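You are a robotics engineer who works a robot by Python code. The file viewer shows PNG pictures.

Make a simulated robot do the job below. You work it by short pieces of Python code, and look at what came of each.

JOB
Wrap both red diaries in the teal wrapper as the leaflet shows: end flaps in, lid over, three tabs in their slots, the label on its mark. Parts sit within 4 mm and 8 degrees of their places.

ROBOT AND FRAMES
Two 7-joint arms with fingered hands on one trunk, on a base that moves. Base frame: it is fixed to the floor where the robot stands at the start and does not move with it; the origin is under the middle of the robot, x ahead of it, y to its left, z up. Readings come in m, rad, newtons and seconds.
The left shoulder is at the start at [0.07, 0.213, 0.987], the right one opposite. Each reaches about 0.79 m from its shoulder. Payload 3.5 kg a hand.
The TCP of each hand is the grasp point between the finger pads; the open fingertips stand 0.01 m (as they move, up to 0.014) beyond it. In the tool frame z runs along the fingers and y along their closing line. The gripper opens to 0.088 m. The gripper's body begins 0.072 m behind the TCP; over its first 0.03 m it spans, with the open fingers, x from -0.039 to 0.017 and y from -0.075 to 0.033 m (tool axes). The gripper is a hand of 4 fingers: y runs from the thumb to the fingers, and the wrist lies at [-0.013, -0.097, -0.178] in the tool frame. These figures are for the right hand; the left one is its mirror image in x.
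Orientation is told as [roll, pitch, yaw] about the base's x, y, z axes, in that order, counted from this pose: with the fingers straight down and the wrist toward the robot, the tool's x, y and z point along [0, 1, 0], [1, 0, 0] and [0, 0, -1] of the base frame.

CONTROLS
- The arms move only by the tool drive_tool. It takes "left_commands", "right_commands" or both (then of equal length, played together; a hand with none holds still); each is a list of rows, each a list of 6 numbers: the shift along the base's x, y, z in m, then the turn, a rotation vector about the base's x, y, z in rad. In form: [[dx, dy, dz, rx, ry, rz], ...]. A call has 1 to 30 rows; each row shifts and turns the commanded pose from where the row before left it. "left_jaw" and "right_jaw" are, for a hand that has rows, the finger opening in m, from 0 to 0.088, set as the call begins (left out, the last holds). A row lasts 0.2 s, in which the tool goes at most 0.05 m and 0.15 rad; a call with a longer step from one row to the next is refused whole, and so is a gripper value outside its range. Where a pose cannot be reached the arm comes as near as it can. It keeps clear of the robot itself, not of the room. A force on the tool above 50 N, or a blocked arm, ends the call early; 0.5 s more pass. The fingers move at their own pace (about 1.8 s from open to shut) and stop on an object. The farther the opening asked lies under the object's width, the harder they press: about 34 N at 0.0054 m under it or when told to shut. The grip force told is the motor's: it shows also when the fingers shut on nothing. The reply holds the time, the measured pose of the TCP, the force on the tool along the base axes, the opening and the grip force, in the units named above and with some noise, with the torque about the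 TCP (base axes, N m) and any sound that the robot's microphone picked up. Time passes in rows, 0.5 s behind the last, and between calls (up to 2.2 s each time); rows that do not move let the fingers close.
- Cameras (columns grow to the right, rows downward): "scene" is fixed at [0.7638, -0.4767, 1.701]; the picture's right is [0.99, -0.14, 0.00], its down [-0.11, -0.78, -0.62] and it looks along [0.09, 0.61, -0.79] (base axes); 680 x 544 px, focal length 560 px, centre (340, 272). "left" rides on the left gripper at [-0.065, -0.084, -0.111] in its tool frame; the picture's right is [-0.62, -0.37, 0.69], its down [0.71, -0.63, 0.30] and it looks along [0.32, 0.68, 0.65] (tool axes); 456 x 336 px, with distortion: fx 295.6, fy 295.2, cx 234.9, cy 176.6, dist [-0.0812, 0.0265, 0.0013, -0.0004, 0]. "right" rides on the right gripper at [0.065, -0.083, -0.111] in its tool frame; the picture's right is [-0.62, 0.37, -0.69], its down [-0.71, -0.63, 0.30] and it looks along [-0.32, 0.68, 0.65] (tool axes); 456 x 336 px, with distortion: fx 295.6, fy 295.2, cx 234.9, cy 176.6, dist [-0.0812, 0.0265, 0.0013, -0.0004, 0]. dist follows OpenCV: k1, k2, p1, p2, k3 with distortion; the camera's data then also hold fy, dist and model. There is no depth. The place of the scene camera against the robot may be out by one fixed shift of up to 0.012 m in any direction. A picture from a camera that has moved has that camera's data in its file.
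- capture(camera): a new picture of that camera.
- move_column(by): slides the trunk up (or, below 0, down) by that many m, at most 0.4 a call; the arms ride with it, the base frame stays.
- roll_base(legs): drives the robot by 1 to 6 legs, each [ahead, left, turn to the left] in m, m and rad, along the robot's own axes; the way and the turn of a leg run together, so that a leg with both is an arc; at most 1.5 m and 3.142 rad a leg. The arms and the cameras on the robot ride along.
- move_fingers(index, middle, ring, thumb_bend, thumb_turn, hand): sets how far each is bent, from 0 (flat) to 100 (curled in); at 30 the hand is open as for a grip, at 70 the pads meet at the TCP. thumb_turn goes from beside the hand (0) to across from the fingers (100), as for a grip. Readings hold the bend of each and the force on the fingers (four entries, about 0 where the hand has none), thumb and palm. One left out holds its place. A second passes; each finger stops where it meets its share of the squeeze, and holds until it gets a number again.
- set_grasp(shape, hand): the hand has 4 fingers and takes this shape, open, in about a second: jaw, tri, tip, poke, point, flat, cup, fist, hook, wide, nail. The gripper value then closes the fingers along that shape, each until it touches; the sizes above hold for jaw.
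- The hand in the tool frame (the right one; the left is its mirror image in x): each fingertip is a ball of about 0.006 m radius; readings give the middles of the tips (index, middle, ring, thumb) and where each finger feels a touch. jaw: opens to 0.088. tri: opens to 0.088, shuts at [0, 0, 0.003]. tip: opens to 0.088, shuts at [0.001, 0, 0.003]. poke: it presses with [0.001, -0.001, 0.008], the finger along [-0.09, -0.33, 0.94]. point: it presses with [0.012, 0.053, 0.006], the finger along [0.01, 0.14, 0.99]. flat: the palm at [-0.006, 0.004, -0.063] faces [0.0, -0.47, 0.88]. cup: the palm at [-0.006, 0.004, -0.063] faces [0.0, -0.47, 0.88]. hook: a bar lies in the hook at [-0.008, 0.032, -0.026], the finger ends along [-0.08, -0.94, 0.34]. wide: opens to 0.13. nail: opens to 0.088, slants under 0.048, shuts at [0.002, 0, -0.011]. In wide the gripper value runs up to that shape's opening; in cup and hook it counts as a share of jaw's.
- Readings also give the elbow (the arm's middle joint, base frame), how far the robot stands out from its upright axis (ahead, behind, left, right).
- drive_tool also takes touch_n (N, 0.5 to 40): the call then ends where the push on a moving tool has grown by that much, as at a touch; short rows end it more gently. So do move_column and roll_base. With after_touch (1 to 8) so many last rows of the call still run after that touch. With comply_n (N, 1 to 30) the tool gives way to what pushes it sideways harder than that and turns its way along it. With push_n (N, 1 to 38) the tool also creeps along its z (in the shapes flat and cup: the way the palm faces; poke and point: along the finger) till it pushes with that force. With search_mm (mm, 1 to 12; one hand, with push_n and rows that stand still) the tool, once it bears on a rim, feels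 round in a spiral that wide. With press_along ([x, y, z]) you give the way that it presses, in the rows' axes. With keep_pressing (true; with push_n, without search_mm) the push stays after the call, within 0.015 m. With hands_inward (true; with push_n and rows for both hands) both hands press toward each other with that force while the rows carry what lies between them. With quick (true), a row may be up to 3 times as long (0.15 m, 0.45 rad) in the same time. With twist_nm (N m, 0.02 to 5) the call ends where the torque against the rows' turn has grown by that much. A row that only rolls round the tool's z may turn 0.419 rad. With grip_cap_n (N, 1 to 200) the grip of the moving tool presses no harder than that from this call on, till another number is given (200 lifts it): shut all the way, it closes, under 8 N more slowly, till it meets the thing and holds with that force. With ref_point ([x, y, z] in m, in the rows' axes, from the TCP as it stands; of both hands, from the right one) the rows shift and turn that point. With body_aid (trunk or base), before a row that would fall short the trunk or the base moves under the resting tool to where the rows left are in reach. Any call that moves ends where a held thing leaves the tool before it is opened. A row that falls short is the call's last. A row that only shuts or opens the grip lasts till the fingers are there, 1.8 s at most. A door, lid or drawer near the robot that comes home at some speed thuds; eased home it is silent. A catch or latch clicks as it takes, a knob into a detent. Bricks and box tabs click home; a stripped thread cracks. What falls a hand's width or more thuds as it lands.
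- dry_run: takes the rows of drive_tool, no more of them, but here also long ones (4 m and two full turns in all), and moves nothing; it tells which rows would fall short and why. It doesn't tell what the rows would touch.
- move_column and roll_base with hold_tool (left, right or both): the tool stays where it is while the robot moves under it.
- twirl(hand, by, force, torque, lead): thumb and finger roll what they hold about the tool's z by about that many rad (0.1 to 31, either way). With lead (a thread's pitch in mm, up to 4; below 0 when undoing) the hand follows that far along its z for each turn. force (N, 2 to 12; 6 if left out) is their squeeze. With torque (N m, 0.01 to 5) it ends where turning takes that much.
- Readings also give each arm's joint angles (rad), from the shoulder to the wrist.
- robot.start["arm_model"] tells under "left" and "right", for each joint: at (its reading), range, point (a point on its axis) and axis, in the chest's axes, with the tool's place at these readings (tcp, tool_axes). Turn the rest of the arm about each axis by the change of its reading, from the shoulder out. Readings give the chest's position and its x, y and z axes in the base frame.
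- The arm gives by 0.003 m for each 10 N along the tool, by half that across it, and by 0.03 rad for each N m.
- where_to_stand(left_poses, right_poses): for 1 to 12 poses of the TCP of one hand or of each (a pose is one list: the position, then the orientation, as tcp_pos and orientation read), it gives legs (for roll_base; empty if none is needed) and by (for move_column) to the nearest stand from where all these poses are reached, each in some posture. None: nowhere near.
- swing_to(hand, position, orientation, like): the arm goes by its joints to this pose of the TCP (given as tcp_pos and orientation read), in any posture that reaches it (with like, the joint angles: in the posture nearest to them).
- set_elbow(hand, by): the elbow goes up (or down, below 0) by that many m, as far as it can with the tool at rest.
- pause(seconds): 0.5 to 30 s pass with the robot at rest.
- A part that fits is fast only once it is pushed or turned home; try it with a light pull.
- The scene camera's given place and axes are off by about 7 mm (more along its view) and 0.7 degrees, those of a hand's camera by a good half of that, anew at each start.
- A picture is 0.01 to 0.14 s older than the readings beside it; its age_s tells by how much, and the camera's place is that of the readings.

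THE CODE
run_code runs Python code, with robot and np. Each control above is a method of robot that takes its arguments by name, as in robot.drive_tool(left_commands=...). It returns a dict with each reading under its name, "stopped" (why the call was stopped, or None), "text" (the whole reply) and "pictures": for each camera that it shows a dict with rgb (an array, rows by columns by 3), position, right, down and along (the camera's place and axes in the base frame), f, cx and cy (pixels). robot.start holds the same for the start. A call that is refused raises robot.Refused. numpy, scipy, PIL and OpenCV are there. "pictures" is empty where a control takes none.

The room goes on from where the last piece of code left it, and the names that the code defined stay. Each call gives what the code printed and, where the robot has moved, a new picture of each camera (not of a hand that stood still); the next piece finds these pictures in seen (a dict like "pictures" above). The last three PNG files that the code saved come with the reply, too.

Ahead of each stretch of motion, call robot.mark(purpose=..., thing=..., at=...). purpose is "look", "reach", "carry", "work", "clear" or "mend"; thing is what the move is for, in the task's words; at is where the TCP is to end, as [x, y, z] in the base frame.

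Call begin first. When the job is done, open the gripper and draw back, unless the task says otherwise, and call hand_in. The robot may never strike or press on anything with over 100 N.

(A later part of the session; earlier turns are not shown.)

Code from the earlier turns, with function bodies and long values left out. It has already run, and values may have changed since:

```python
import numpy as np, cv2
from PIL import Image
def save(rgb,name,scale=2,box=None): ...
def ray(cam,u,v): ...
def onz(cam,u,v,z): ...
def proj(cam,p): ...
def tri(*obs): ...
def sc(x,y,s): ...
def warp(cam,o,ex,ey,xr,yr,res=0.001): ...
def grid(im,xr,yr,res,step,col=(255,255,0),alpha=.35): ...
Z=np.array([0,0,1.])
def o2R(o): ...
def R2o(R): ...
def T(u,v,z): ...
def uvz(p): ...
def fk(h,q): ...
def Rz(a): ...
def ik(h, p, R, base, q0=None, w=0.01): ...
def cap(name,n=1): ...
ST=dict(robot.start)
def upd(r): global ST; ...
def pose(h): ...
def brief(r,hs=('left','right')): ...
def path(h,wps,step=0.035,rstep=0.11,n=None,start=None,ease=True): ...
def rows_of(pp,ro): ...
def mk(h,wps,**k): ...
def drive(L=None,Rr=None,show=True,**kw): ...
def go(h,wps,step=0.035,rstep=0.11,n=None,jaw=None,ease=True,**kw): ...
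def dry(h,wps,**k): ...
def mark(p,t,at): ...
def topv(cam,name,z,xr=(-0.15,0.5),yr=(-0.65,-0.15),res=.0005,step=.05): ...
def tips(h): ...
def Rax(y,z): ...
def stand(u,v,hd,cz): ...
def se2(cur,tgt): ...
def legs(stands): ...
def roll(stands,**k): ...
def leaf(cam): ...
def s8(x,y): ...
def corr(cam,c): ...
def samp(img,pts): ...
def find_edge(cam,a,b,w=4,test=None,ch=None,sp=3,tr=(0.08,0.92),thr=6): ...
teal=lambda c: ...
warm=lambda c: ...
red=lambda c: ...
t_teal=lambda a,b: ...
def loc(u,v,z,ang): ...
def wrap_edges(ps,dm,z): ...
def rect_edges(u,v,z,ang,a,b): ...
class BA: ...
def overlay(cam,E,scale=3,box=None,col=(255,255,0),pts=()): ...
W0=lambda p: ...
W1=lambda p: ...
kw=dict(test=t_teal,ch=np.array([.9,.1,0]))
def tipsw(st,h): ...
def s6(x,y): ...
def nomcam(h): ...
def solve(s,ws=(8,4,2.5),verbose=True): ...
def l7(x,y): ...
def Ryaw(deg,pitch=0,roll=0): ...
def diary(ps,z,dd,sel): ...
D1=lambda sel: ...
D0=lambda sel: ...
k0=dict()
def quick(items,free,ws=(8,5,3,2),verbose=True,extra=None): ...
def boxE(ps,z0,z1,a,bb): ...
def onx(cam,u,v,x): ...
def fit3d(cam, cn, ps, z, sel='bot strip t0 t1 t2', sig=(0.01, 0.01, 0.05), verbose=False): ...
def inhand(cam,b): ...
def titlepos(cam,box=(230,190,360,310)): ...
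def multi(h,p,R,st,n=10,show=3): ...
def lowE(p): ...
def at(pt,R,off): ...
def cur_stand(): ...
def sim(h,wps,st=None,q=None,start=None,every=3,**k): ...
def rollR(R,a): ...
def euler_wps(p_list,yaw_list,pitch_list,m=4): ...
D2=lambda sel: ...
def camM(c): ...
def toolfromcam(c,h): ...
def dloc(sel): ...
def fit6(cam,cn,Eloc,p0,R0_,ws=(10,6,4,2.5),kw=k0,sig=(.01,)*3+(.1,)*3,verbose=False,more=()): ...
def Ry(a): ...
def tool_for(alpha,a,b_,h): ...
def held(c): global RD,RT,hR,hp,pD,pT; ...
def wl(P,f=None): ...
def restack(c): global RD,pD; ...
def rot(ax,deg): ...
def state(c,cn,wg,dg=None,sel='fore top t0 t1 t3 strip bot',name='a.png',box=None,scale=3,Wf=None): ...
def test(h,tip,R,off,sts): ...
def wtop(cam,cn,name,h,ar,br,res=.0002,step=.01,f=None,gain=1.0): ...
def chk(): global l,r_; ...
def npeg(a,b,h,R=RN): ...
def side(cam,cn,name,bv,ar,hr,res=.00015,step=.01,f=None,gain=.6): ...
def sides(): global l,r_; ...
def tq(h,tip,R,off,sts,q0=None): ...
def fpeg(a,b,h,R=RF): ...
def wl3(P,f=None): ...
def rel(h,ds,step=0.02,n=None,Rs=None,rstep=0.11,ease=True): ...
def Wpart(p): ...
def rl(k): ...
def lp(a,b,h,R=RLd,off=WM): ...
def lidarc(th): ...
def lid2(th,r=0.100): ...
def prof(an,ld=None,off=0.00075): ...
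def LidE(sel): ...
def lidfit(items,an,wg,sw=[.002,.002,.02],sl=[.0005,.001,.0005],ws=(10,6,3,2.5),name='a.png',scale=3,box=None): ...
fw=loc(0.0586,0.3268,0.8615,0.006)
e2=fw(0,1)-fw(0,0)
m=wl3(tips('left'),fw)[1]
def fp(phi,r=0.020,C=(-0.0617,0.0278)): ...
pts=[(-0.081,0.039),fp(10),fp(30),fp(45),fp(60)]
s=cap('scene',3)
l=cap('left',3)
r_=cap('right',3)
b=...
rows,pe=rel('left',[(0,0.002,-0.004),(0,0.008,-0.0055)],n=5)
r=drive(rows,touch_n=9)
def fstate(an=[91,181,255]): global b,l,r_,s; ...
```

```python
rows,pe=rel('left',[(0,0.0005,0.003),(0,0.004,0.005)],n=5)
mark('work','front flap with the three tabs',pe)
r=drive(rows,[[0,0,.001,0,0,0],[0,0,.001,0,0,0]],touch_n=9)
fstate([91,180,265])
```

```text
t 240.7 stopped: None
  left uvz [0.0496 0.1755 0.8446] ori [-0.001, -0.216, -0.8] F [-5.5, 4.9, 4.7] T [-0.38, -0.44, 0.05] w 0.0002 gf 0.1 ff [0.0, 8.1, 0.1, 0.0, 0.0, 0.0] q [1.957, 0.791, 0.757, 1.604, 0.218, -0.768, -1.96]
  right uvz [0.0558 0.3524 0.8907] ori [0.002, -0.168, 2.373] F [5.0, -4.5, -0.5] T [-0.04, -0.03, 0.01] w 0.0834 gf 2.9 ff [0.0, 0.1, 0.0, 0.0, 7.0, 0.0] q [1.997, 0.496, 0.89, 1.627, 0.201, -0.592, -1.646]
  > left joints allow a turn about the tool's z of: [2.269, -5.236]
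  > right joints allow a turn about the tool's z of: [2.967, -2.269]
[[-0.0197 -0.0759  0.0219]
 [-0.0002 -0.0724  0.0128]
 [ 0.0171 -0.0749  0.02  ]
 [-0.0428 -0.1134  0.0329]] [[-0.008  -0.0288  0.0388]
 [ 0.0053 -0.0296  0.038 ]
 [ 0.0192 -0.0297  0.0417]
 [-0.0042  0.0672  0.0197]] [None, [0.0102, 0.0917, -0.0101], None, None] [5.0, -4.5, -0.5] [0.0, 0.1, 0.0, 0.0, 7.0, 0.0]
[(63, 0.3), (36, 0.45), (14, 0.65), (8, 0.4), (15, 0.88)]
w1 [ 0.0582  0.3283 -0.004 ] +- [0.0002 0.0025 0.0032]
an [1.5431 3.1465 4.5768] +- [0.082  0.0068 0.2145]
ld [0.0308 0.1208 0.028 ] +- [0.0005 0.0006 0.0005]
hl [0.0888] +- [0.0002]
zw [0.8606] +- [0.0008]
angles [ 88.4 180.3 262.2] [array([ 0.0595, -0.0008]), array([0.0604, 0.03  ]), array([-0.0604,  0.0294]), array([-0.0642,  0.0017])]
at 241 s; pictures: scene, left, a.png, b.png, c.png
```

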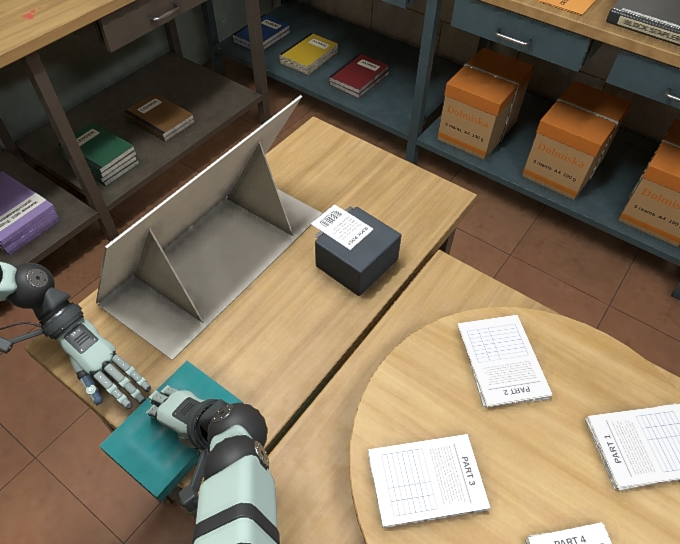

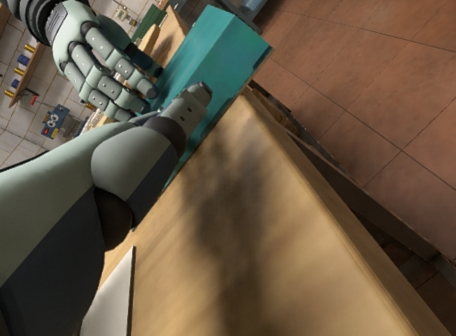

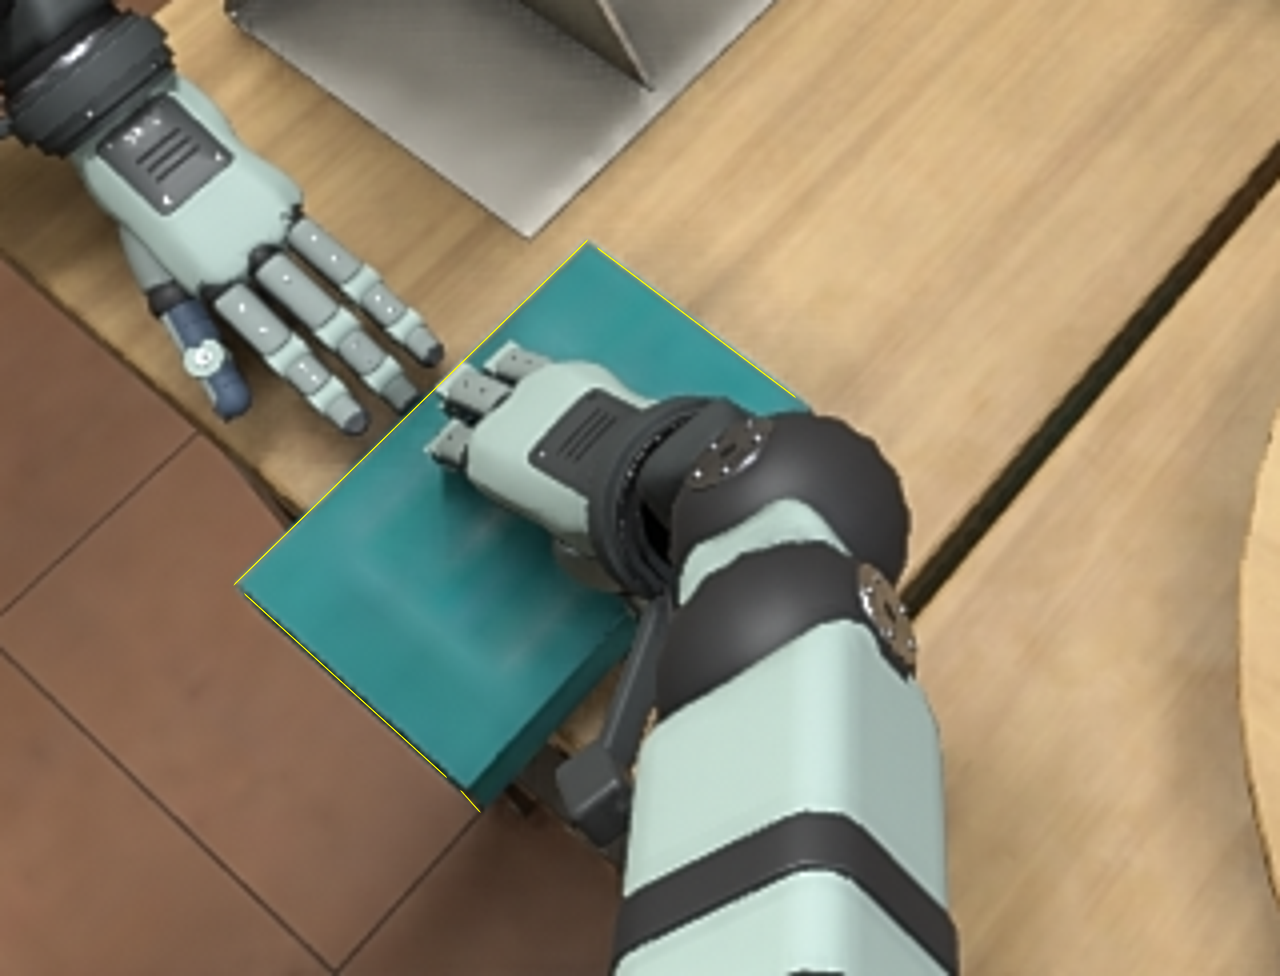

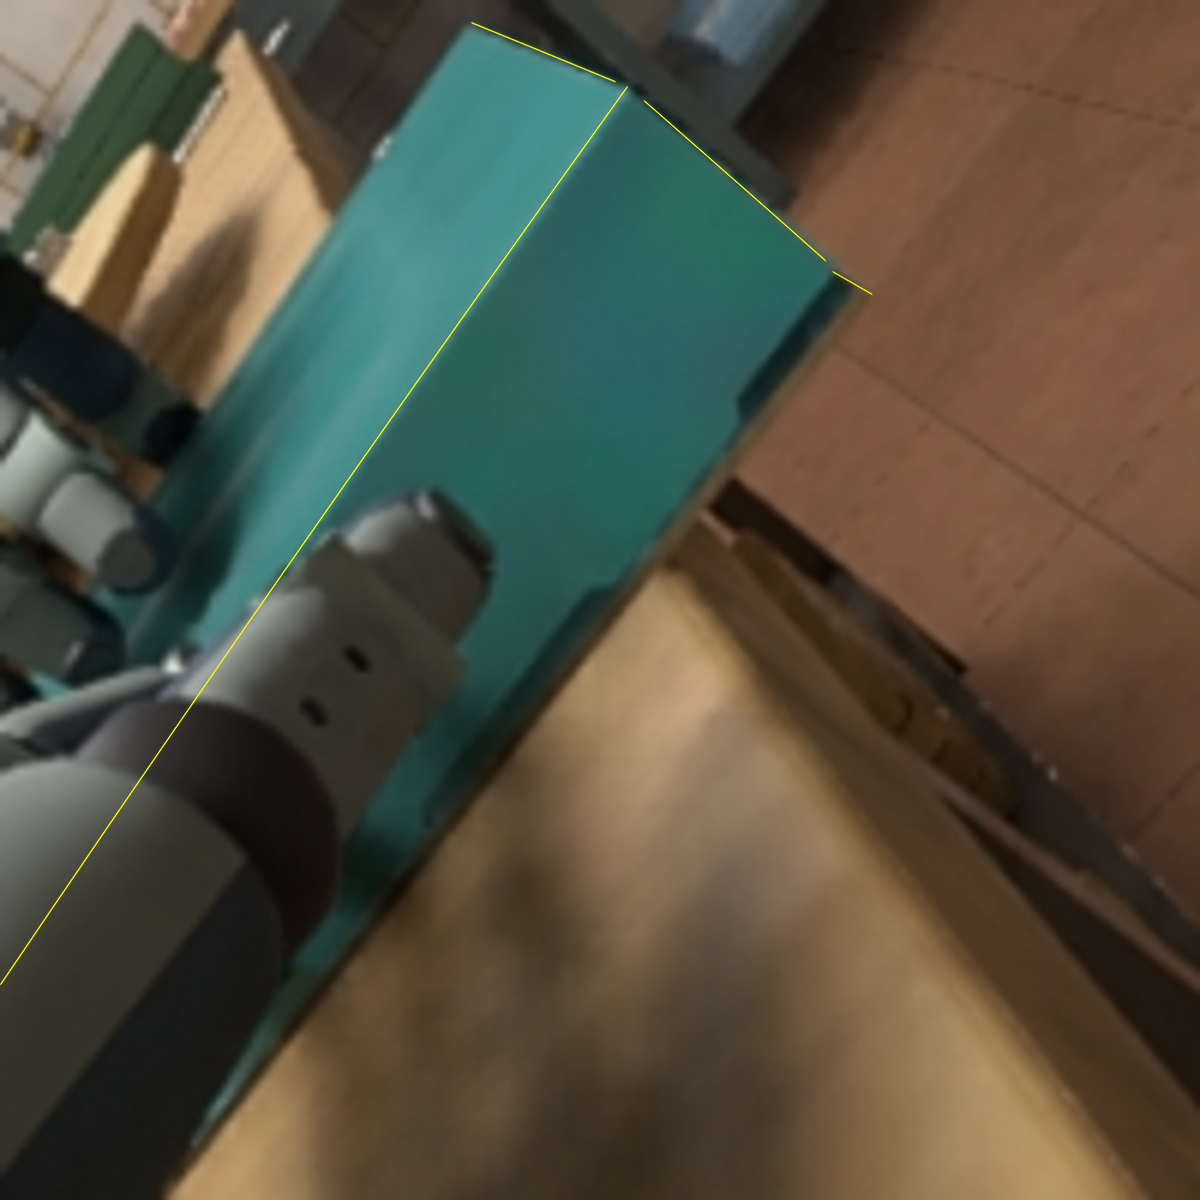

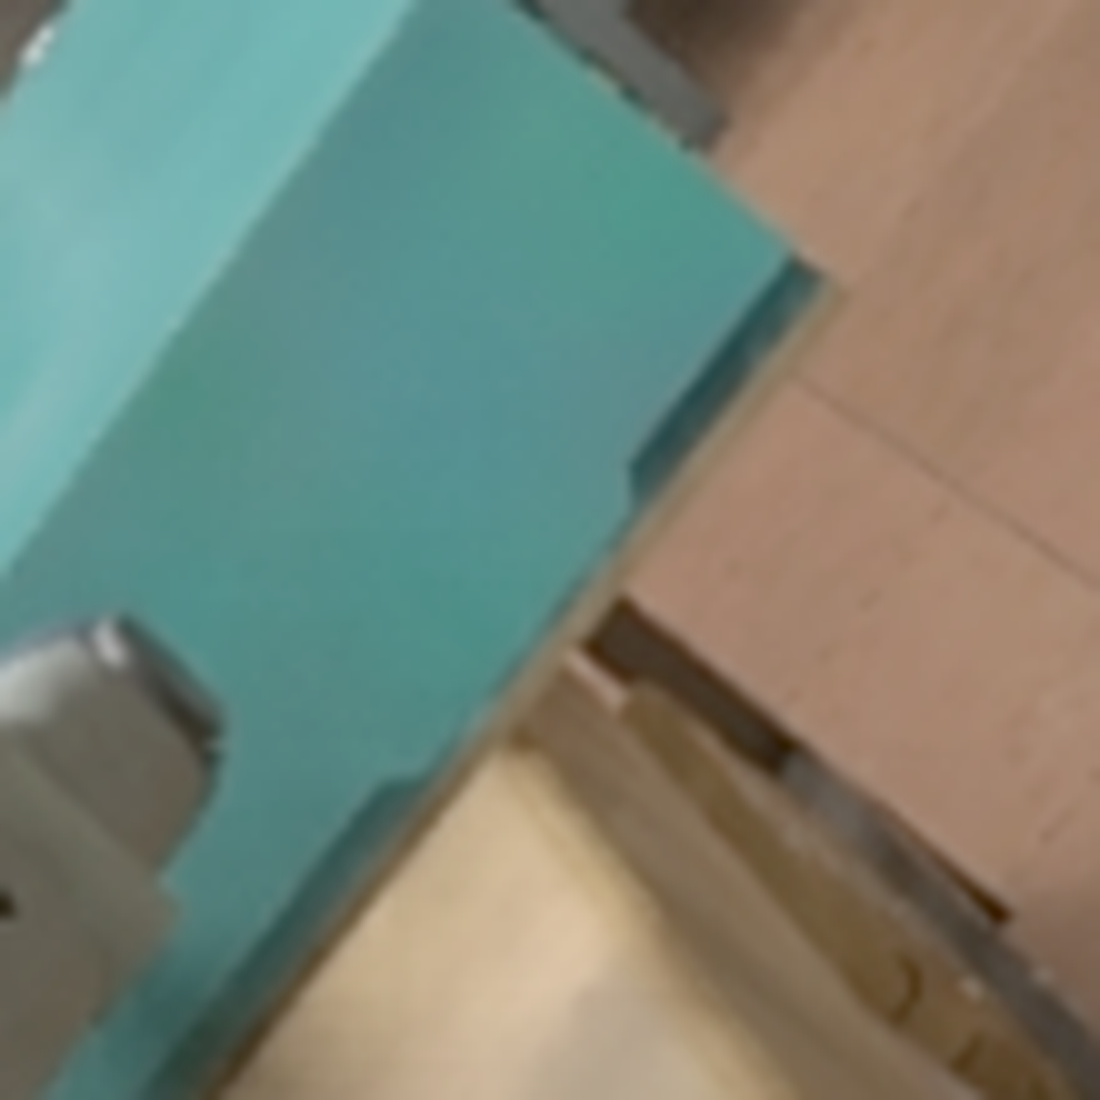

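```python
print(ST['left_bend'],ST['left_fingertips'])
mark('work','front flap with the three tabs',pose('left')[0])
r=upd(robot.move_fingers(index=0,middle=0,ring=0,hand='left'));brief(r)
print(ST['left_bend'],ST['left_fingertips'])
fstate([91,180,268])
```

```text
[0.0, 5.0, 0.0, 70.0, 0.0] [[-0.0101, 0.0822, -0.0217], [0.0095, 0.0833, -0.0121], [0.0267, 0.0821, -0.0198], [-0.034, 0.0484, -0.0403]]
t 242.0 stopped: None
  left uvz [0.0496 0.1762 0.8431] ori [-0.002, -0.204, -0.801] F [-1.2, 0.5, -0.3] T [-0.04, -0.07, 0.0] w 0.0307 gf 1.3 ff [0.1, 1.8, 0.1, 0.0, 0.0, 0.1] q [1.958, 0.78, 0.754, 1.606, 0.225, -0.763, -1.958]
  right uvz [0.0541 0.3505 0.8924] ori [0.0, -0.173, 2.375] F [0.3, -1.8, 1.1] T [-0.02, -0.01, 0.0] w 0.0912 gf 0.7 ff [0.0, 0.0, 0.0, 0.1, 2.2, 0.1] q [1.995, 0.496, 0.892, 1.628, 0.197, -0.59, -1.644]
[0.0, 0.0, 0.0, 70.0, 0.0] [[-0.0101, 0.0822, -0.0217], [0.0082, 0.0883, -0.0169], [0.0267, 0.0821, -0.0198], [-0.034, 0.0484, -0.0403]]
[[-0.0198 -0.0748  0.0195]
 [-0.0016 -0.0674  0.016 ]
 [ 0.017  -0.0737  0.0176]
 [-0.0428 -0.1122  0.0309]] [[-0.0098 -0.0306  0.0408]
 [ 0.0035 -0.0314  0.04  ]
 [ 0.0174 -0.0315  0.0437]
 [-0.0033  0.0733  0.0209]] [None, [0.0114, 0.0963, -0.0157], None, None] [0.3, -1.8, 1.1] [0.0, 0.0, 0.0, 0.1, 2.2, 0.1]
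[(62, 0.36), (41, 0.35), (15, 0.68), (4, 0.78), (16, 0.56)]
w1 [0.0579 0.3287 0.0007] +- [0.0002 0.0005 0.0031]
an [1.5138 3.1477 4.9513] +- [0.0136 0.0068 0.2026]
ld [0.0309 0.1219 0.028 ] +- [0.0005 0.0006 0.0005]
hl [0.0891] +- [0.0002]
zw [0.8607] +- [0.0008]
angles [ 86.7 180.3 283.7] [array([ 0.0595, -0.0008]), array([0.0613, 0.0301]), array([-0.0606,  0.0294]), array([-0.054 ,  0.0022])]
at 242 s; pictures: scene, left, a.png, b.png, c.png
```

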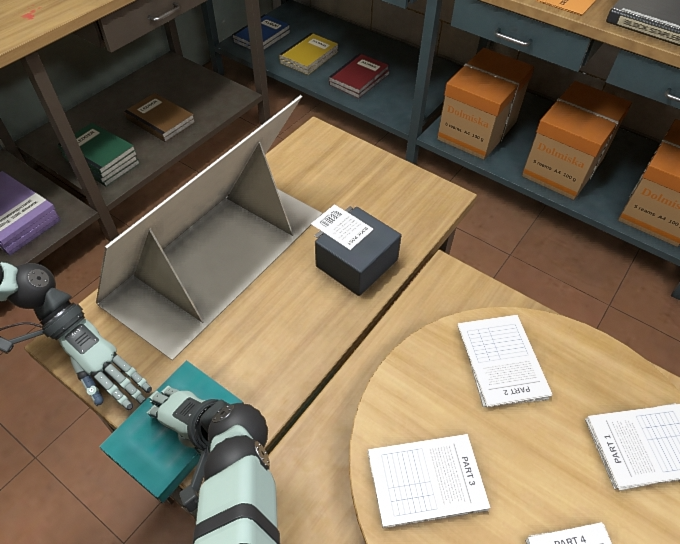

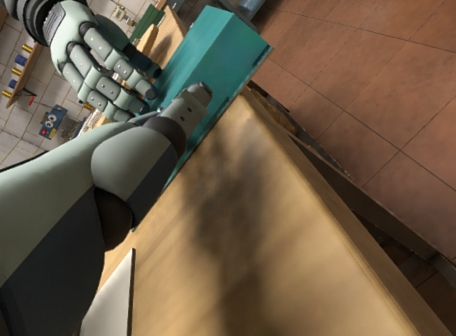

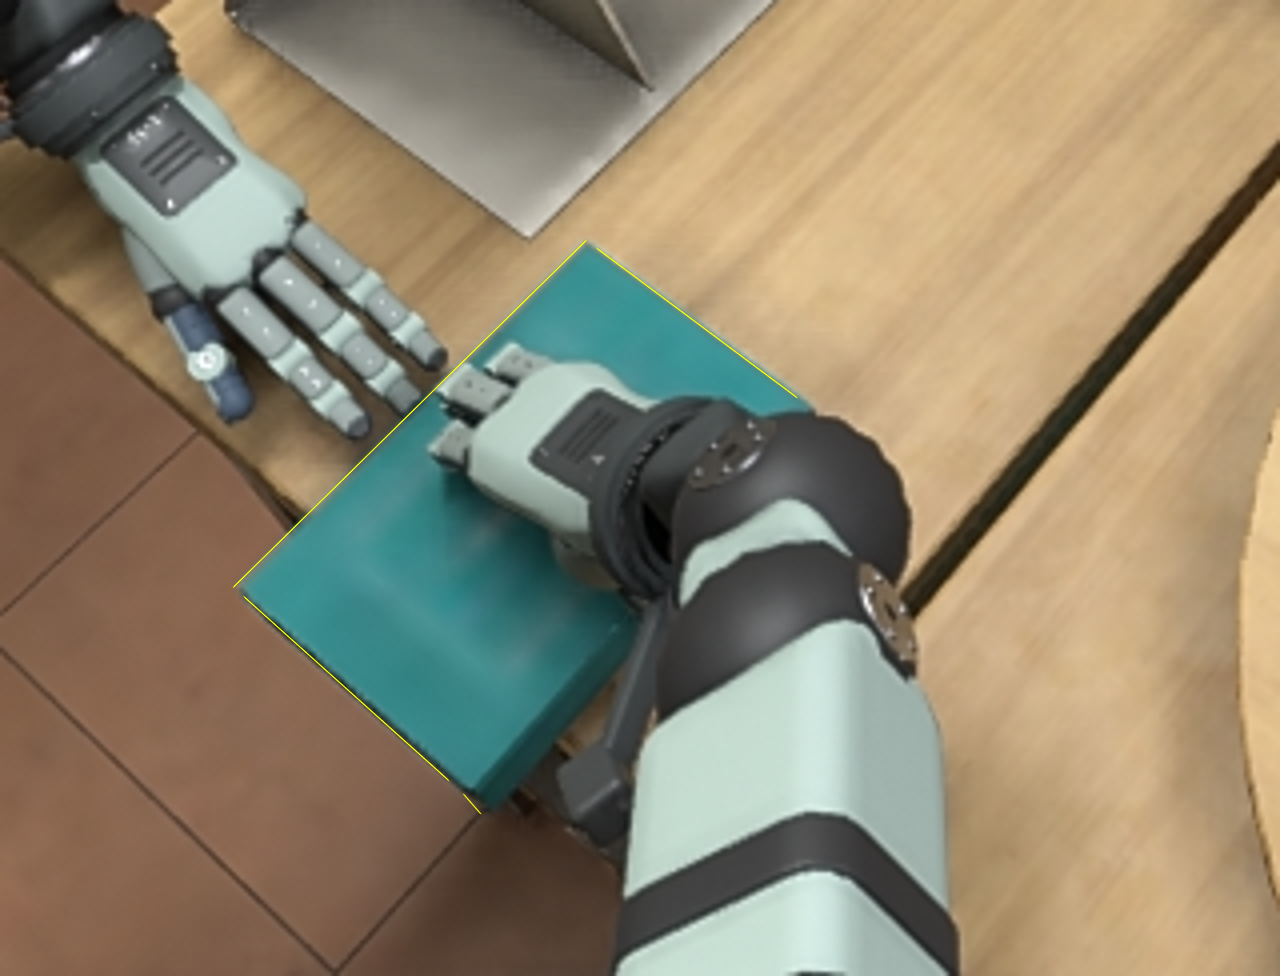

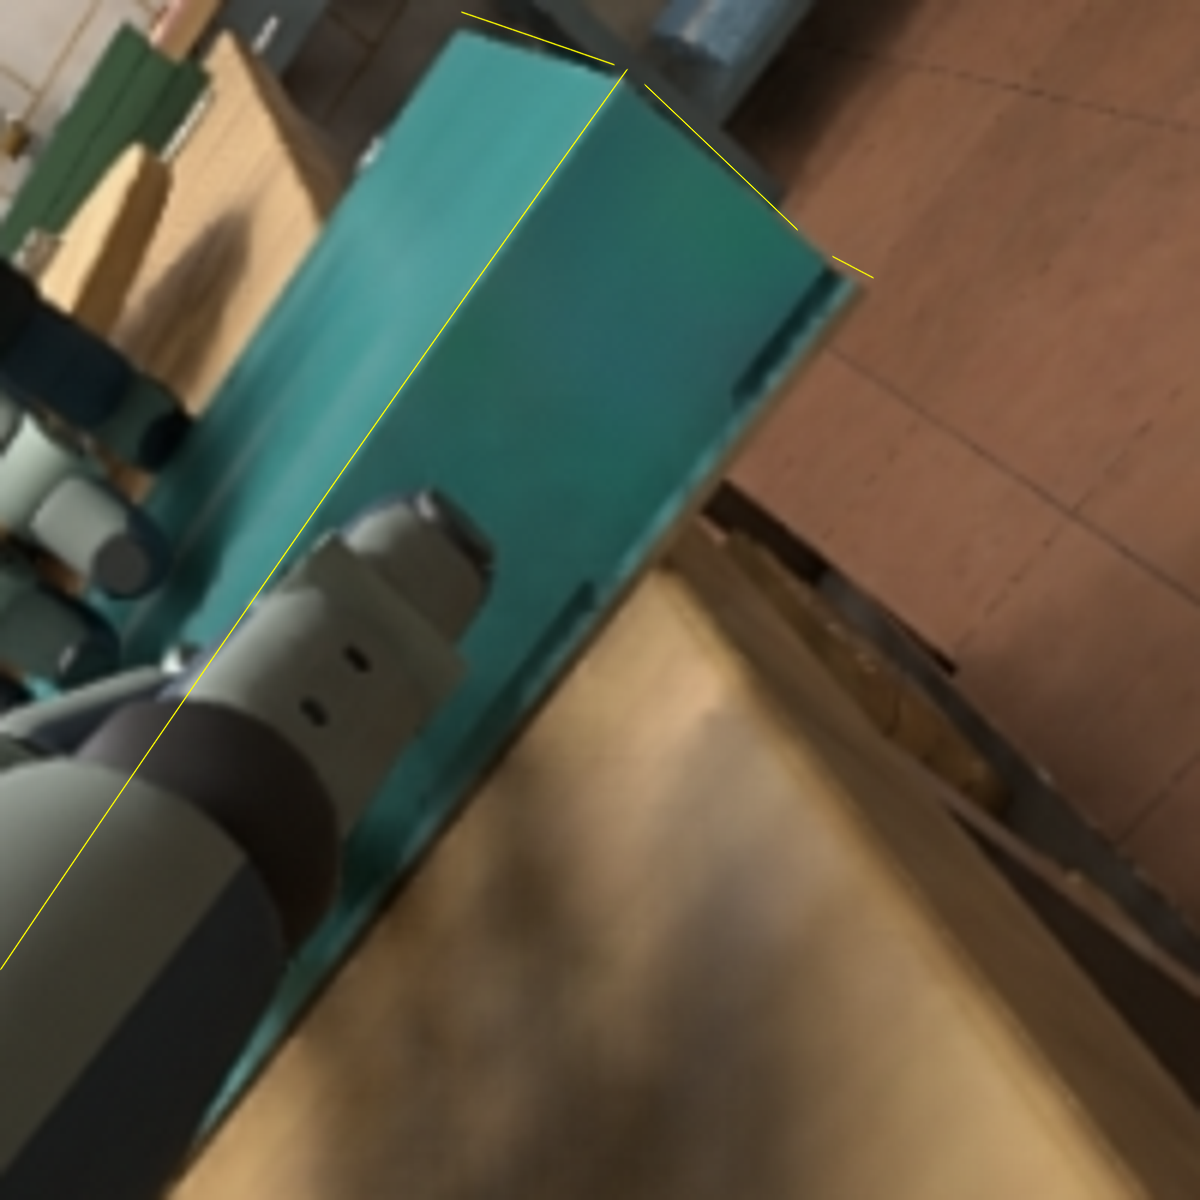

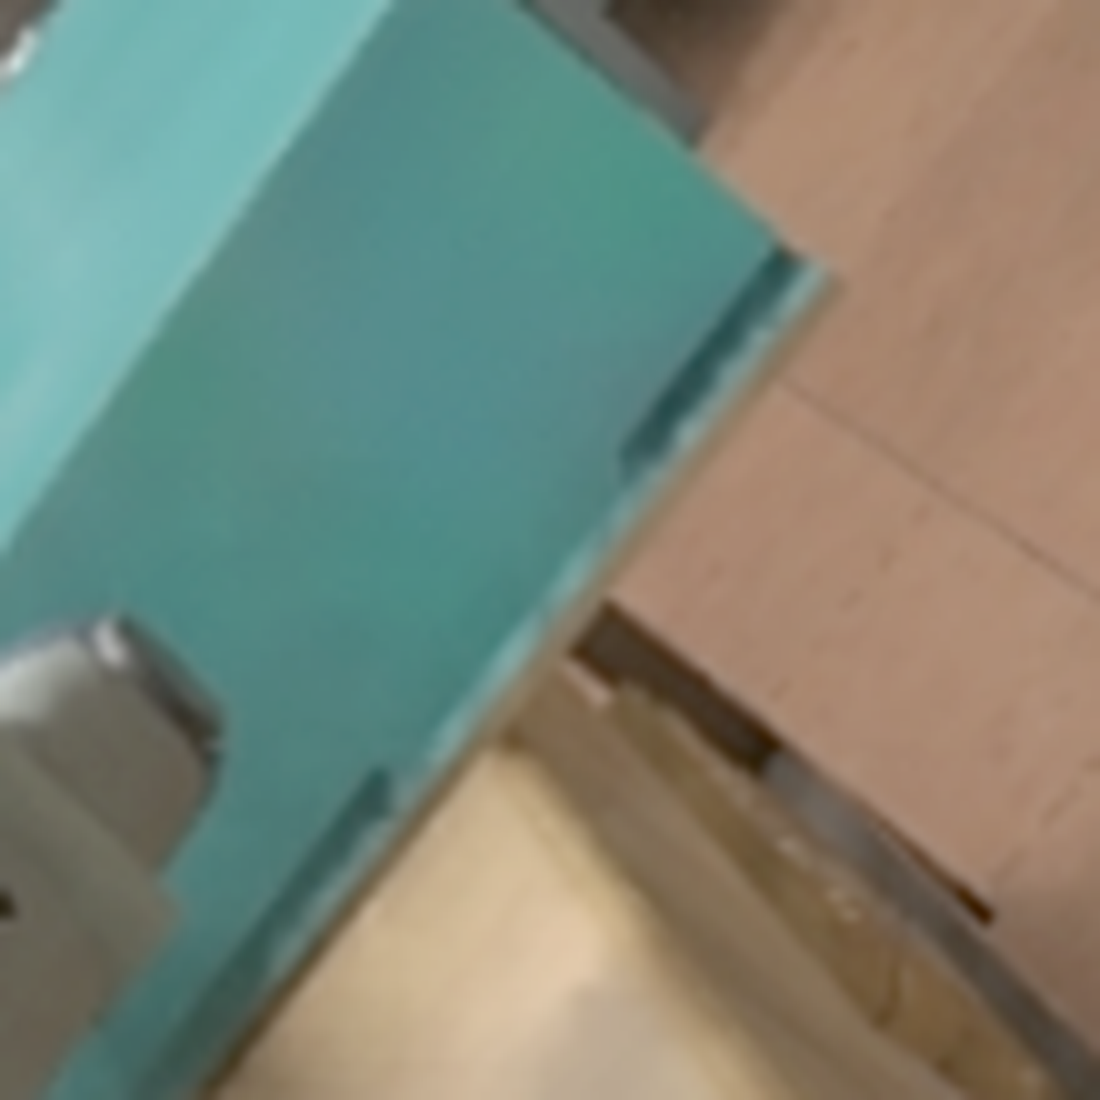

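```python
Ll,pe=rel('left',[(0,-0.004,-0.003),(0,-0.0045,-0.0065)],n=3,ease=False)
Ll+=[list(np.r_[0.0016*e2,0,0,0])]*5
Rr_=[list(np.r_[-0.0012*e2,0,0,0])]*3
mark('work','front flap with the three tabs',pe+0.008*e2)
r=drive(Ll,Rr_,touch_n=11)
def fstate(an=[91,181,255]):
    global s,l,r_,b
    print(wl3(tips('left'),fw),wl3(tips('right'),fw),ST.get('left_touch'),ST['right_contact_force'],ST['right_finger forces'])
    s=cap('scene',3); l=cap('left',3); r_=cap('right',3)
    b=lidfit([(s,'S','ln lf wn c3',kw),(r_,'R','ln c1 wn c3',kw),(r_,'R','c2',k0)],an,[0.0586,0.328,0.003],sw=[.002,.004,.02],ws=(14,10,6,3,2.5))
    Image.fromarray(b.draw([0],4,(40,300,360,544))).save('a.png');Image.fromarray(b.draw([1,2],2,None)).save('b.png')
    save(np.clip(255*(l['rgb']/255.)**.6,0,255),'c.png',10,(190,20,300,130))
fstate([88,180,260])
```

```text
t 244.5 stopped: None
  left uvz [0.0501 0.1767 0.836 ] ori [-0.005, -0.211, -0.791] F [-4.8, 7.9, -0.4] T [-0.34, -0.24, 0.17] w 0.0307 gf 4.8 ff [0.0, 9.0, 0.0, 0.0, 0.0, 0.0] q [1.936, 0.778, 0.754, 1.595, 0.206, -0.756, -1.957]
  right uvz [0.0546 0.3479 0.8925] ori [0.005, -0.167, 2.371] F [5.6, -6.7, 0.9] T [-0.07, -0.11, -0.05] w 0.0886 gf 4.0 ff [0.0, 0.1, 0.0, 0.0, 8.2, 0.0] q [1.998, 0.489, 0.892, 1.63, 0.202, -0.586, -1.635]
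  > left joints allow a turn about the tool's z of: [2.269, -5.236]
  > right joints allow a turn about the tool's z of: [2.967, -2.269]
[[-0.0184 -0.0744  0.013 ]
 [ 0.0002 -0.0639  0.0151]
 [ 0.0183 -0.0737  0.0109]
 [-0.0418 -0.1117  0.0242]] [[-0.0091 -0.0332  0.0406]
 [ 0.0043 -0.034   0.0397]
 [ 0.0182 -0.0341  0.0434]
 [-0.0035  0.0681  0.0213]] [None, [0.0077, 0.1, -0.0234], None, None] [5.6, -6.7, 0.9] [0.0, 0.1, 0.0, 0.0, 8.2, 0.0]
[(60, 0.28), (38, 0.48), (15, 0.53)]
w1 [ 0.0583  0.3292 -0.0096] +- [0.0002 0.0005 0.0032]
an [1.5349 3.1122 4.5379] +- [0.0138 0.0077 0.3   ]
ld [0.0308 0.121  0.028 ] +- [0.0005 0.0007 0.0005]
hl [0.0887] +- [0.0002]
zw [0.8608] +- [0.0008]
angles [ 87.9 178.3 260. ] [array([ 0.0595, -0.0008]), array([0.0606, 0.0301]), array([-0.0603,  0.0336]), array([-0.0652,  0.006 ])]
at 245 s; pictures: scene, right, left, a.png, b.png, c.png
```

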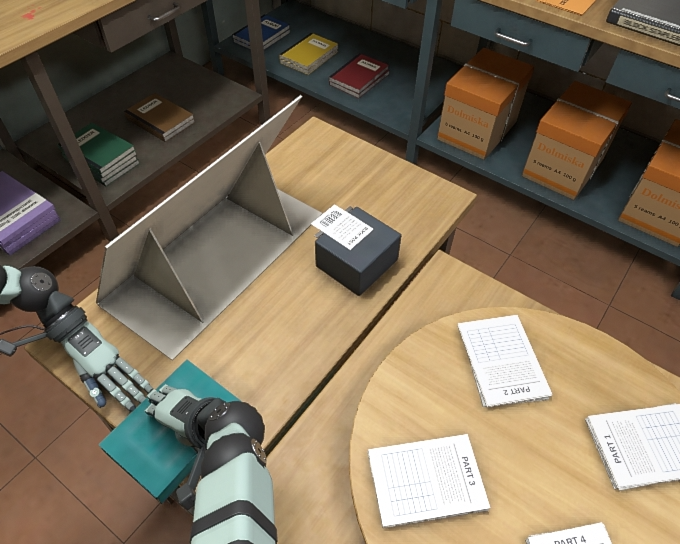

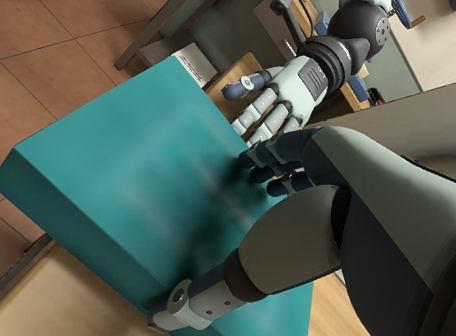

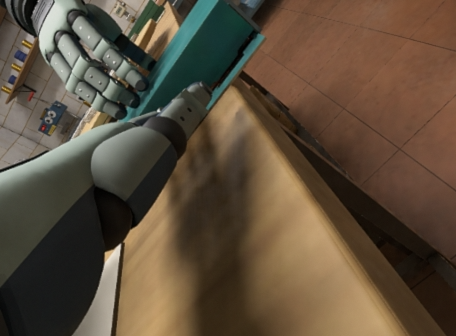

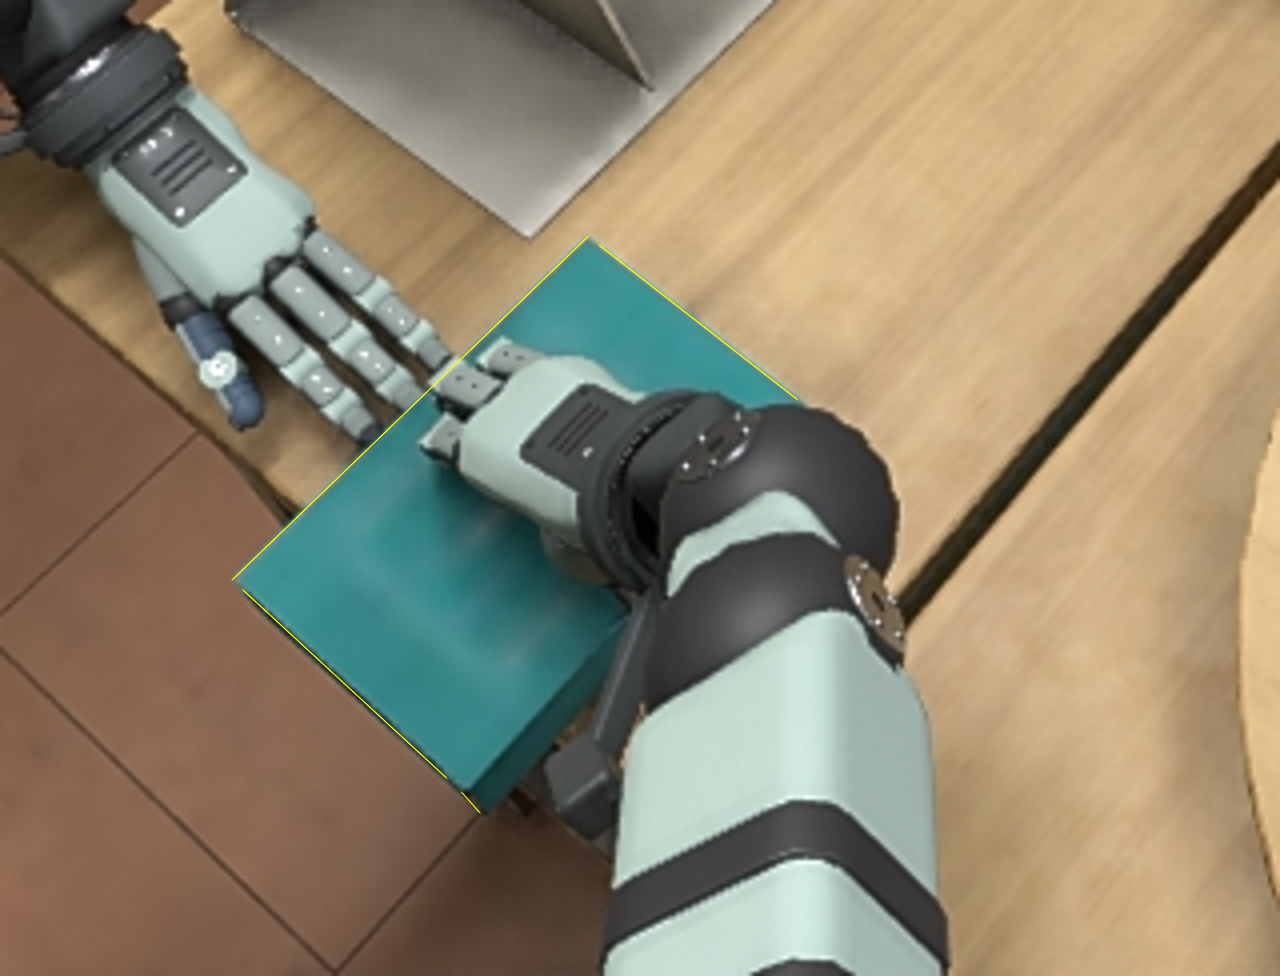

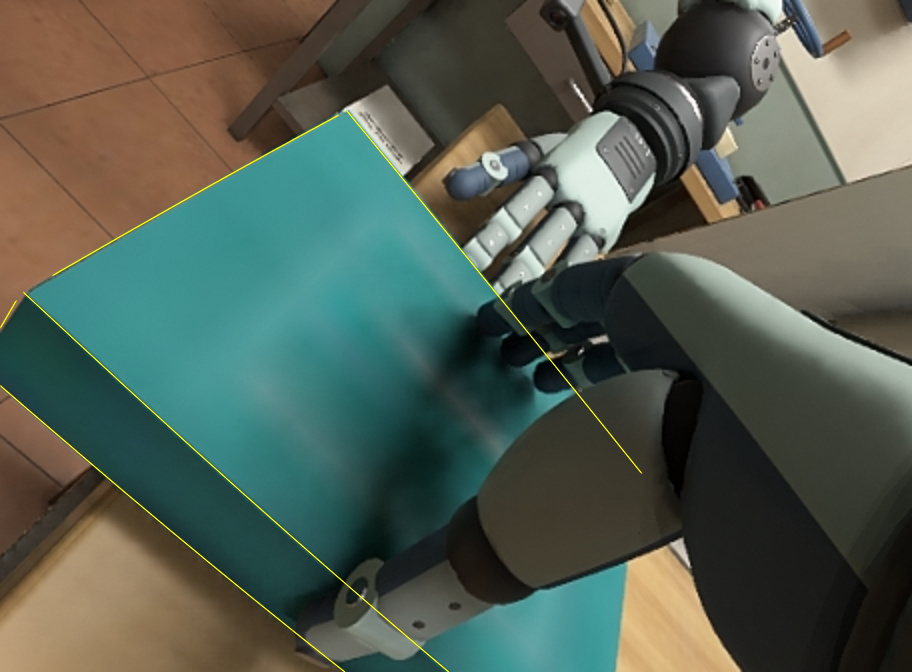

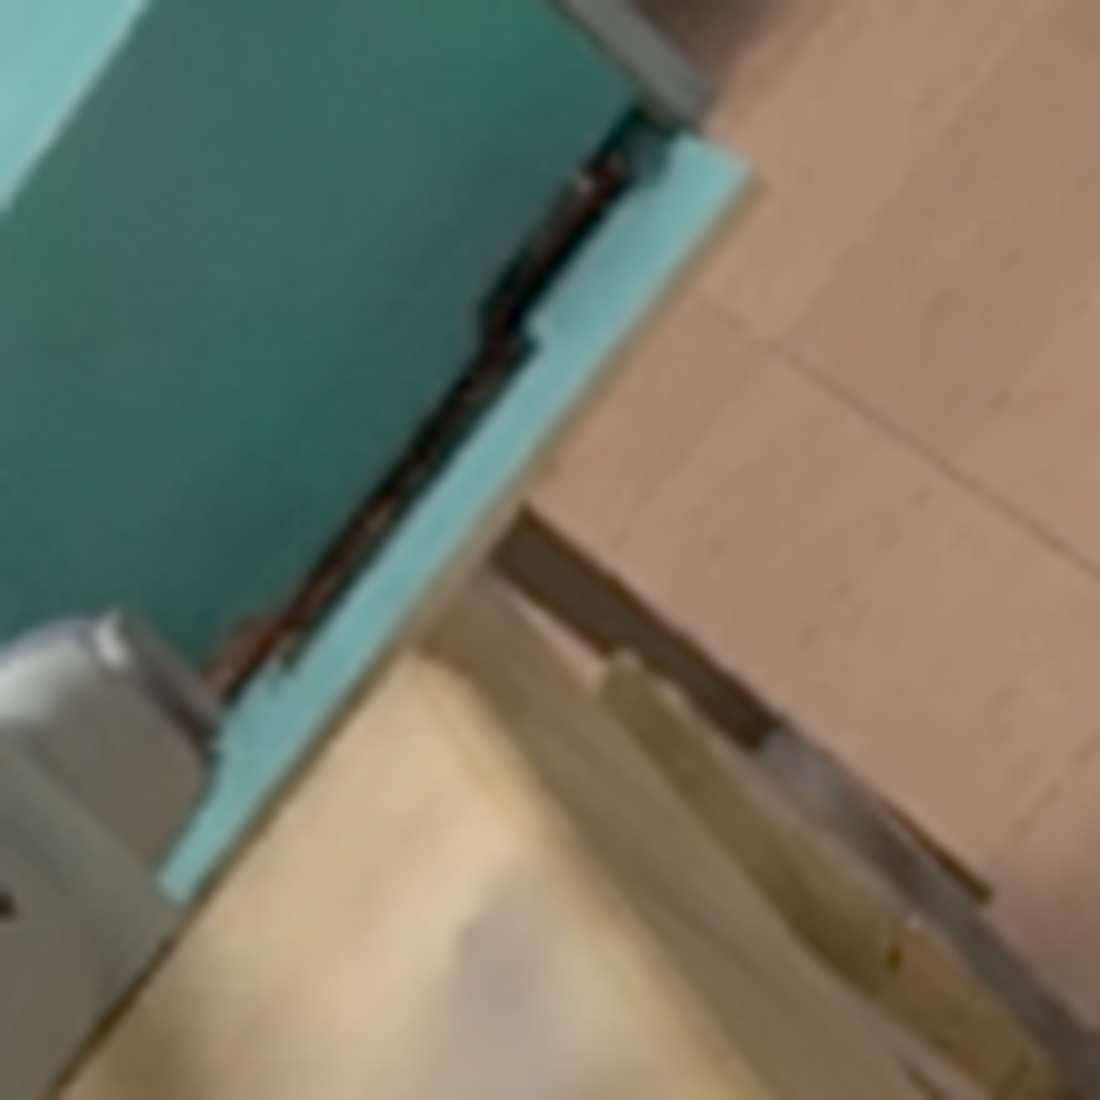

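```python
dL=-0.0028*e2-0.002*Z;dR=-0.004*Z
mark('work','front flap with the three tabs',pose('right')[0]+dR)
r=drive([list(np.r_[dL*k,0,0,0]) for k in(.4,.3,.2,.1)],[list(np.r_[dR*k,0,0,0]) for k in(.1,.3,.3,.3)])
fstate([88,180,268])
```

```text
t 245.9 stopped: None
  left uvz [0.0499 0.1766 0.8346] ori [-0.005, -0.203, -0.798] F [-2.6, 4.2, -0.3] T [-0.13, 0.0, 0.23] w 0.0307 gf 2.4 ff [0.0, 4.7, 0.1, 0.1, 0.0, 0.1] q [1.936, 0.775, 0.747, 1.595, 0.208, -0.756, -1.963]
  right uvz [0.0547 0.3492 0.8891] ori [0.0, -0.168, 2.373] F [3.3, -4.8, 4.7] T [-0.09, -0.12, -0.06] w 0.0897 gf 3.7 ff [0.0, 1.2, 0.1, 0.1, 6.6, 0.0] q [1.991, 0.483, 0.892, 1.621, 0.197, -0.585, -1.639]
  > left joints allow a turn about the tool's z of: [2.269, -5.236]
  > right joints allow a turn about the tool's z of: [2.967, -2.269]
[[-0.0193 -0.0744  0.011 ]
 [ 0.0009 -0.0608  0.0161]
 [ 0.0175 -0.0734  0.0089]
 [-0.0424 -0.1117  0.0225]] [[-0.0091 -0.032   0.0372]
 [ 0.005  -0.034   0.038 ]
 [ 0.0182 -0.0329  0.0402]
 [-0.0021  0.0703  0.0181]] [None, [0.0113, 0.1021, -0.0252], None, None] [3.3, -4.8, 4.7] [0.0, 1.2, 0.1, 0.1, 6.6, 0.0]
[(60, 0.4), (37, 0.19), (12, 0.31)]
w1 [0.0597 0.3301 0.0016] +- [0.0002 0.0005 0.0035]
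an [1.5411 3.1171 4.6775] +- [0.0132 0.0078 0.3   ]
ld [0.0308 0.121  0.028 ] +- [0.0005 0.0007 0.0005]
hl [0.0886] +- [0.0002]
zw [0.8607] +- [0.0009]
angles [ 88.3 178.6 268. ] [array([ 0.0595, -0.0008]), array([0.0604, 0.03  ]), array([-0.0606,  0.033 ]), array([-0.0615,  0.005 ])]
at 246 s; pictures: scene, a.png, b.png, c.png
```

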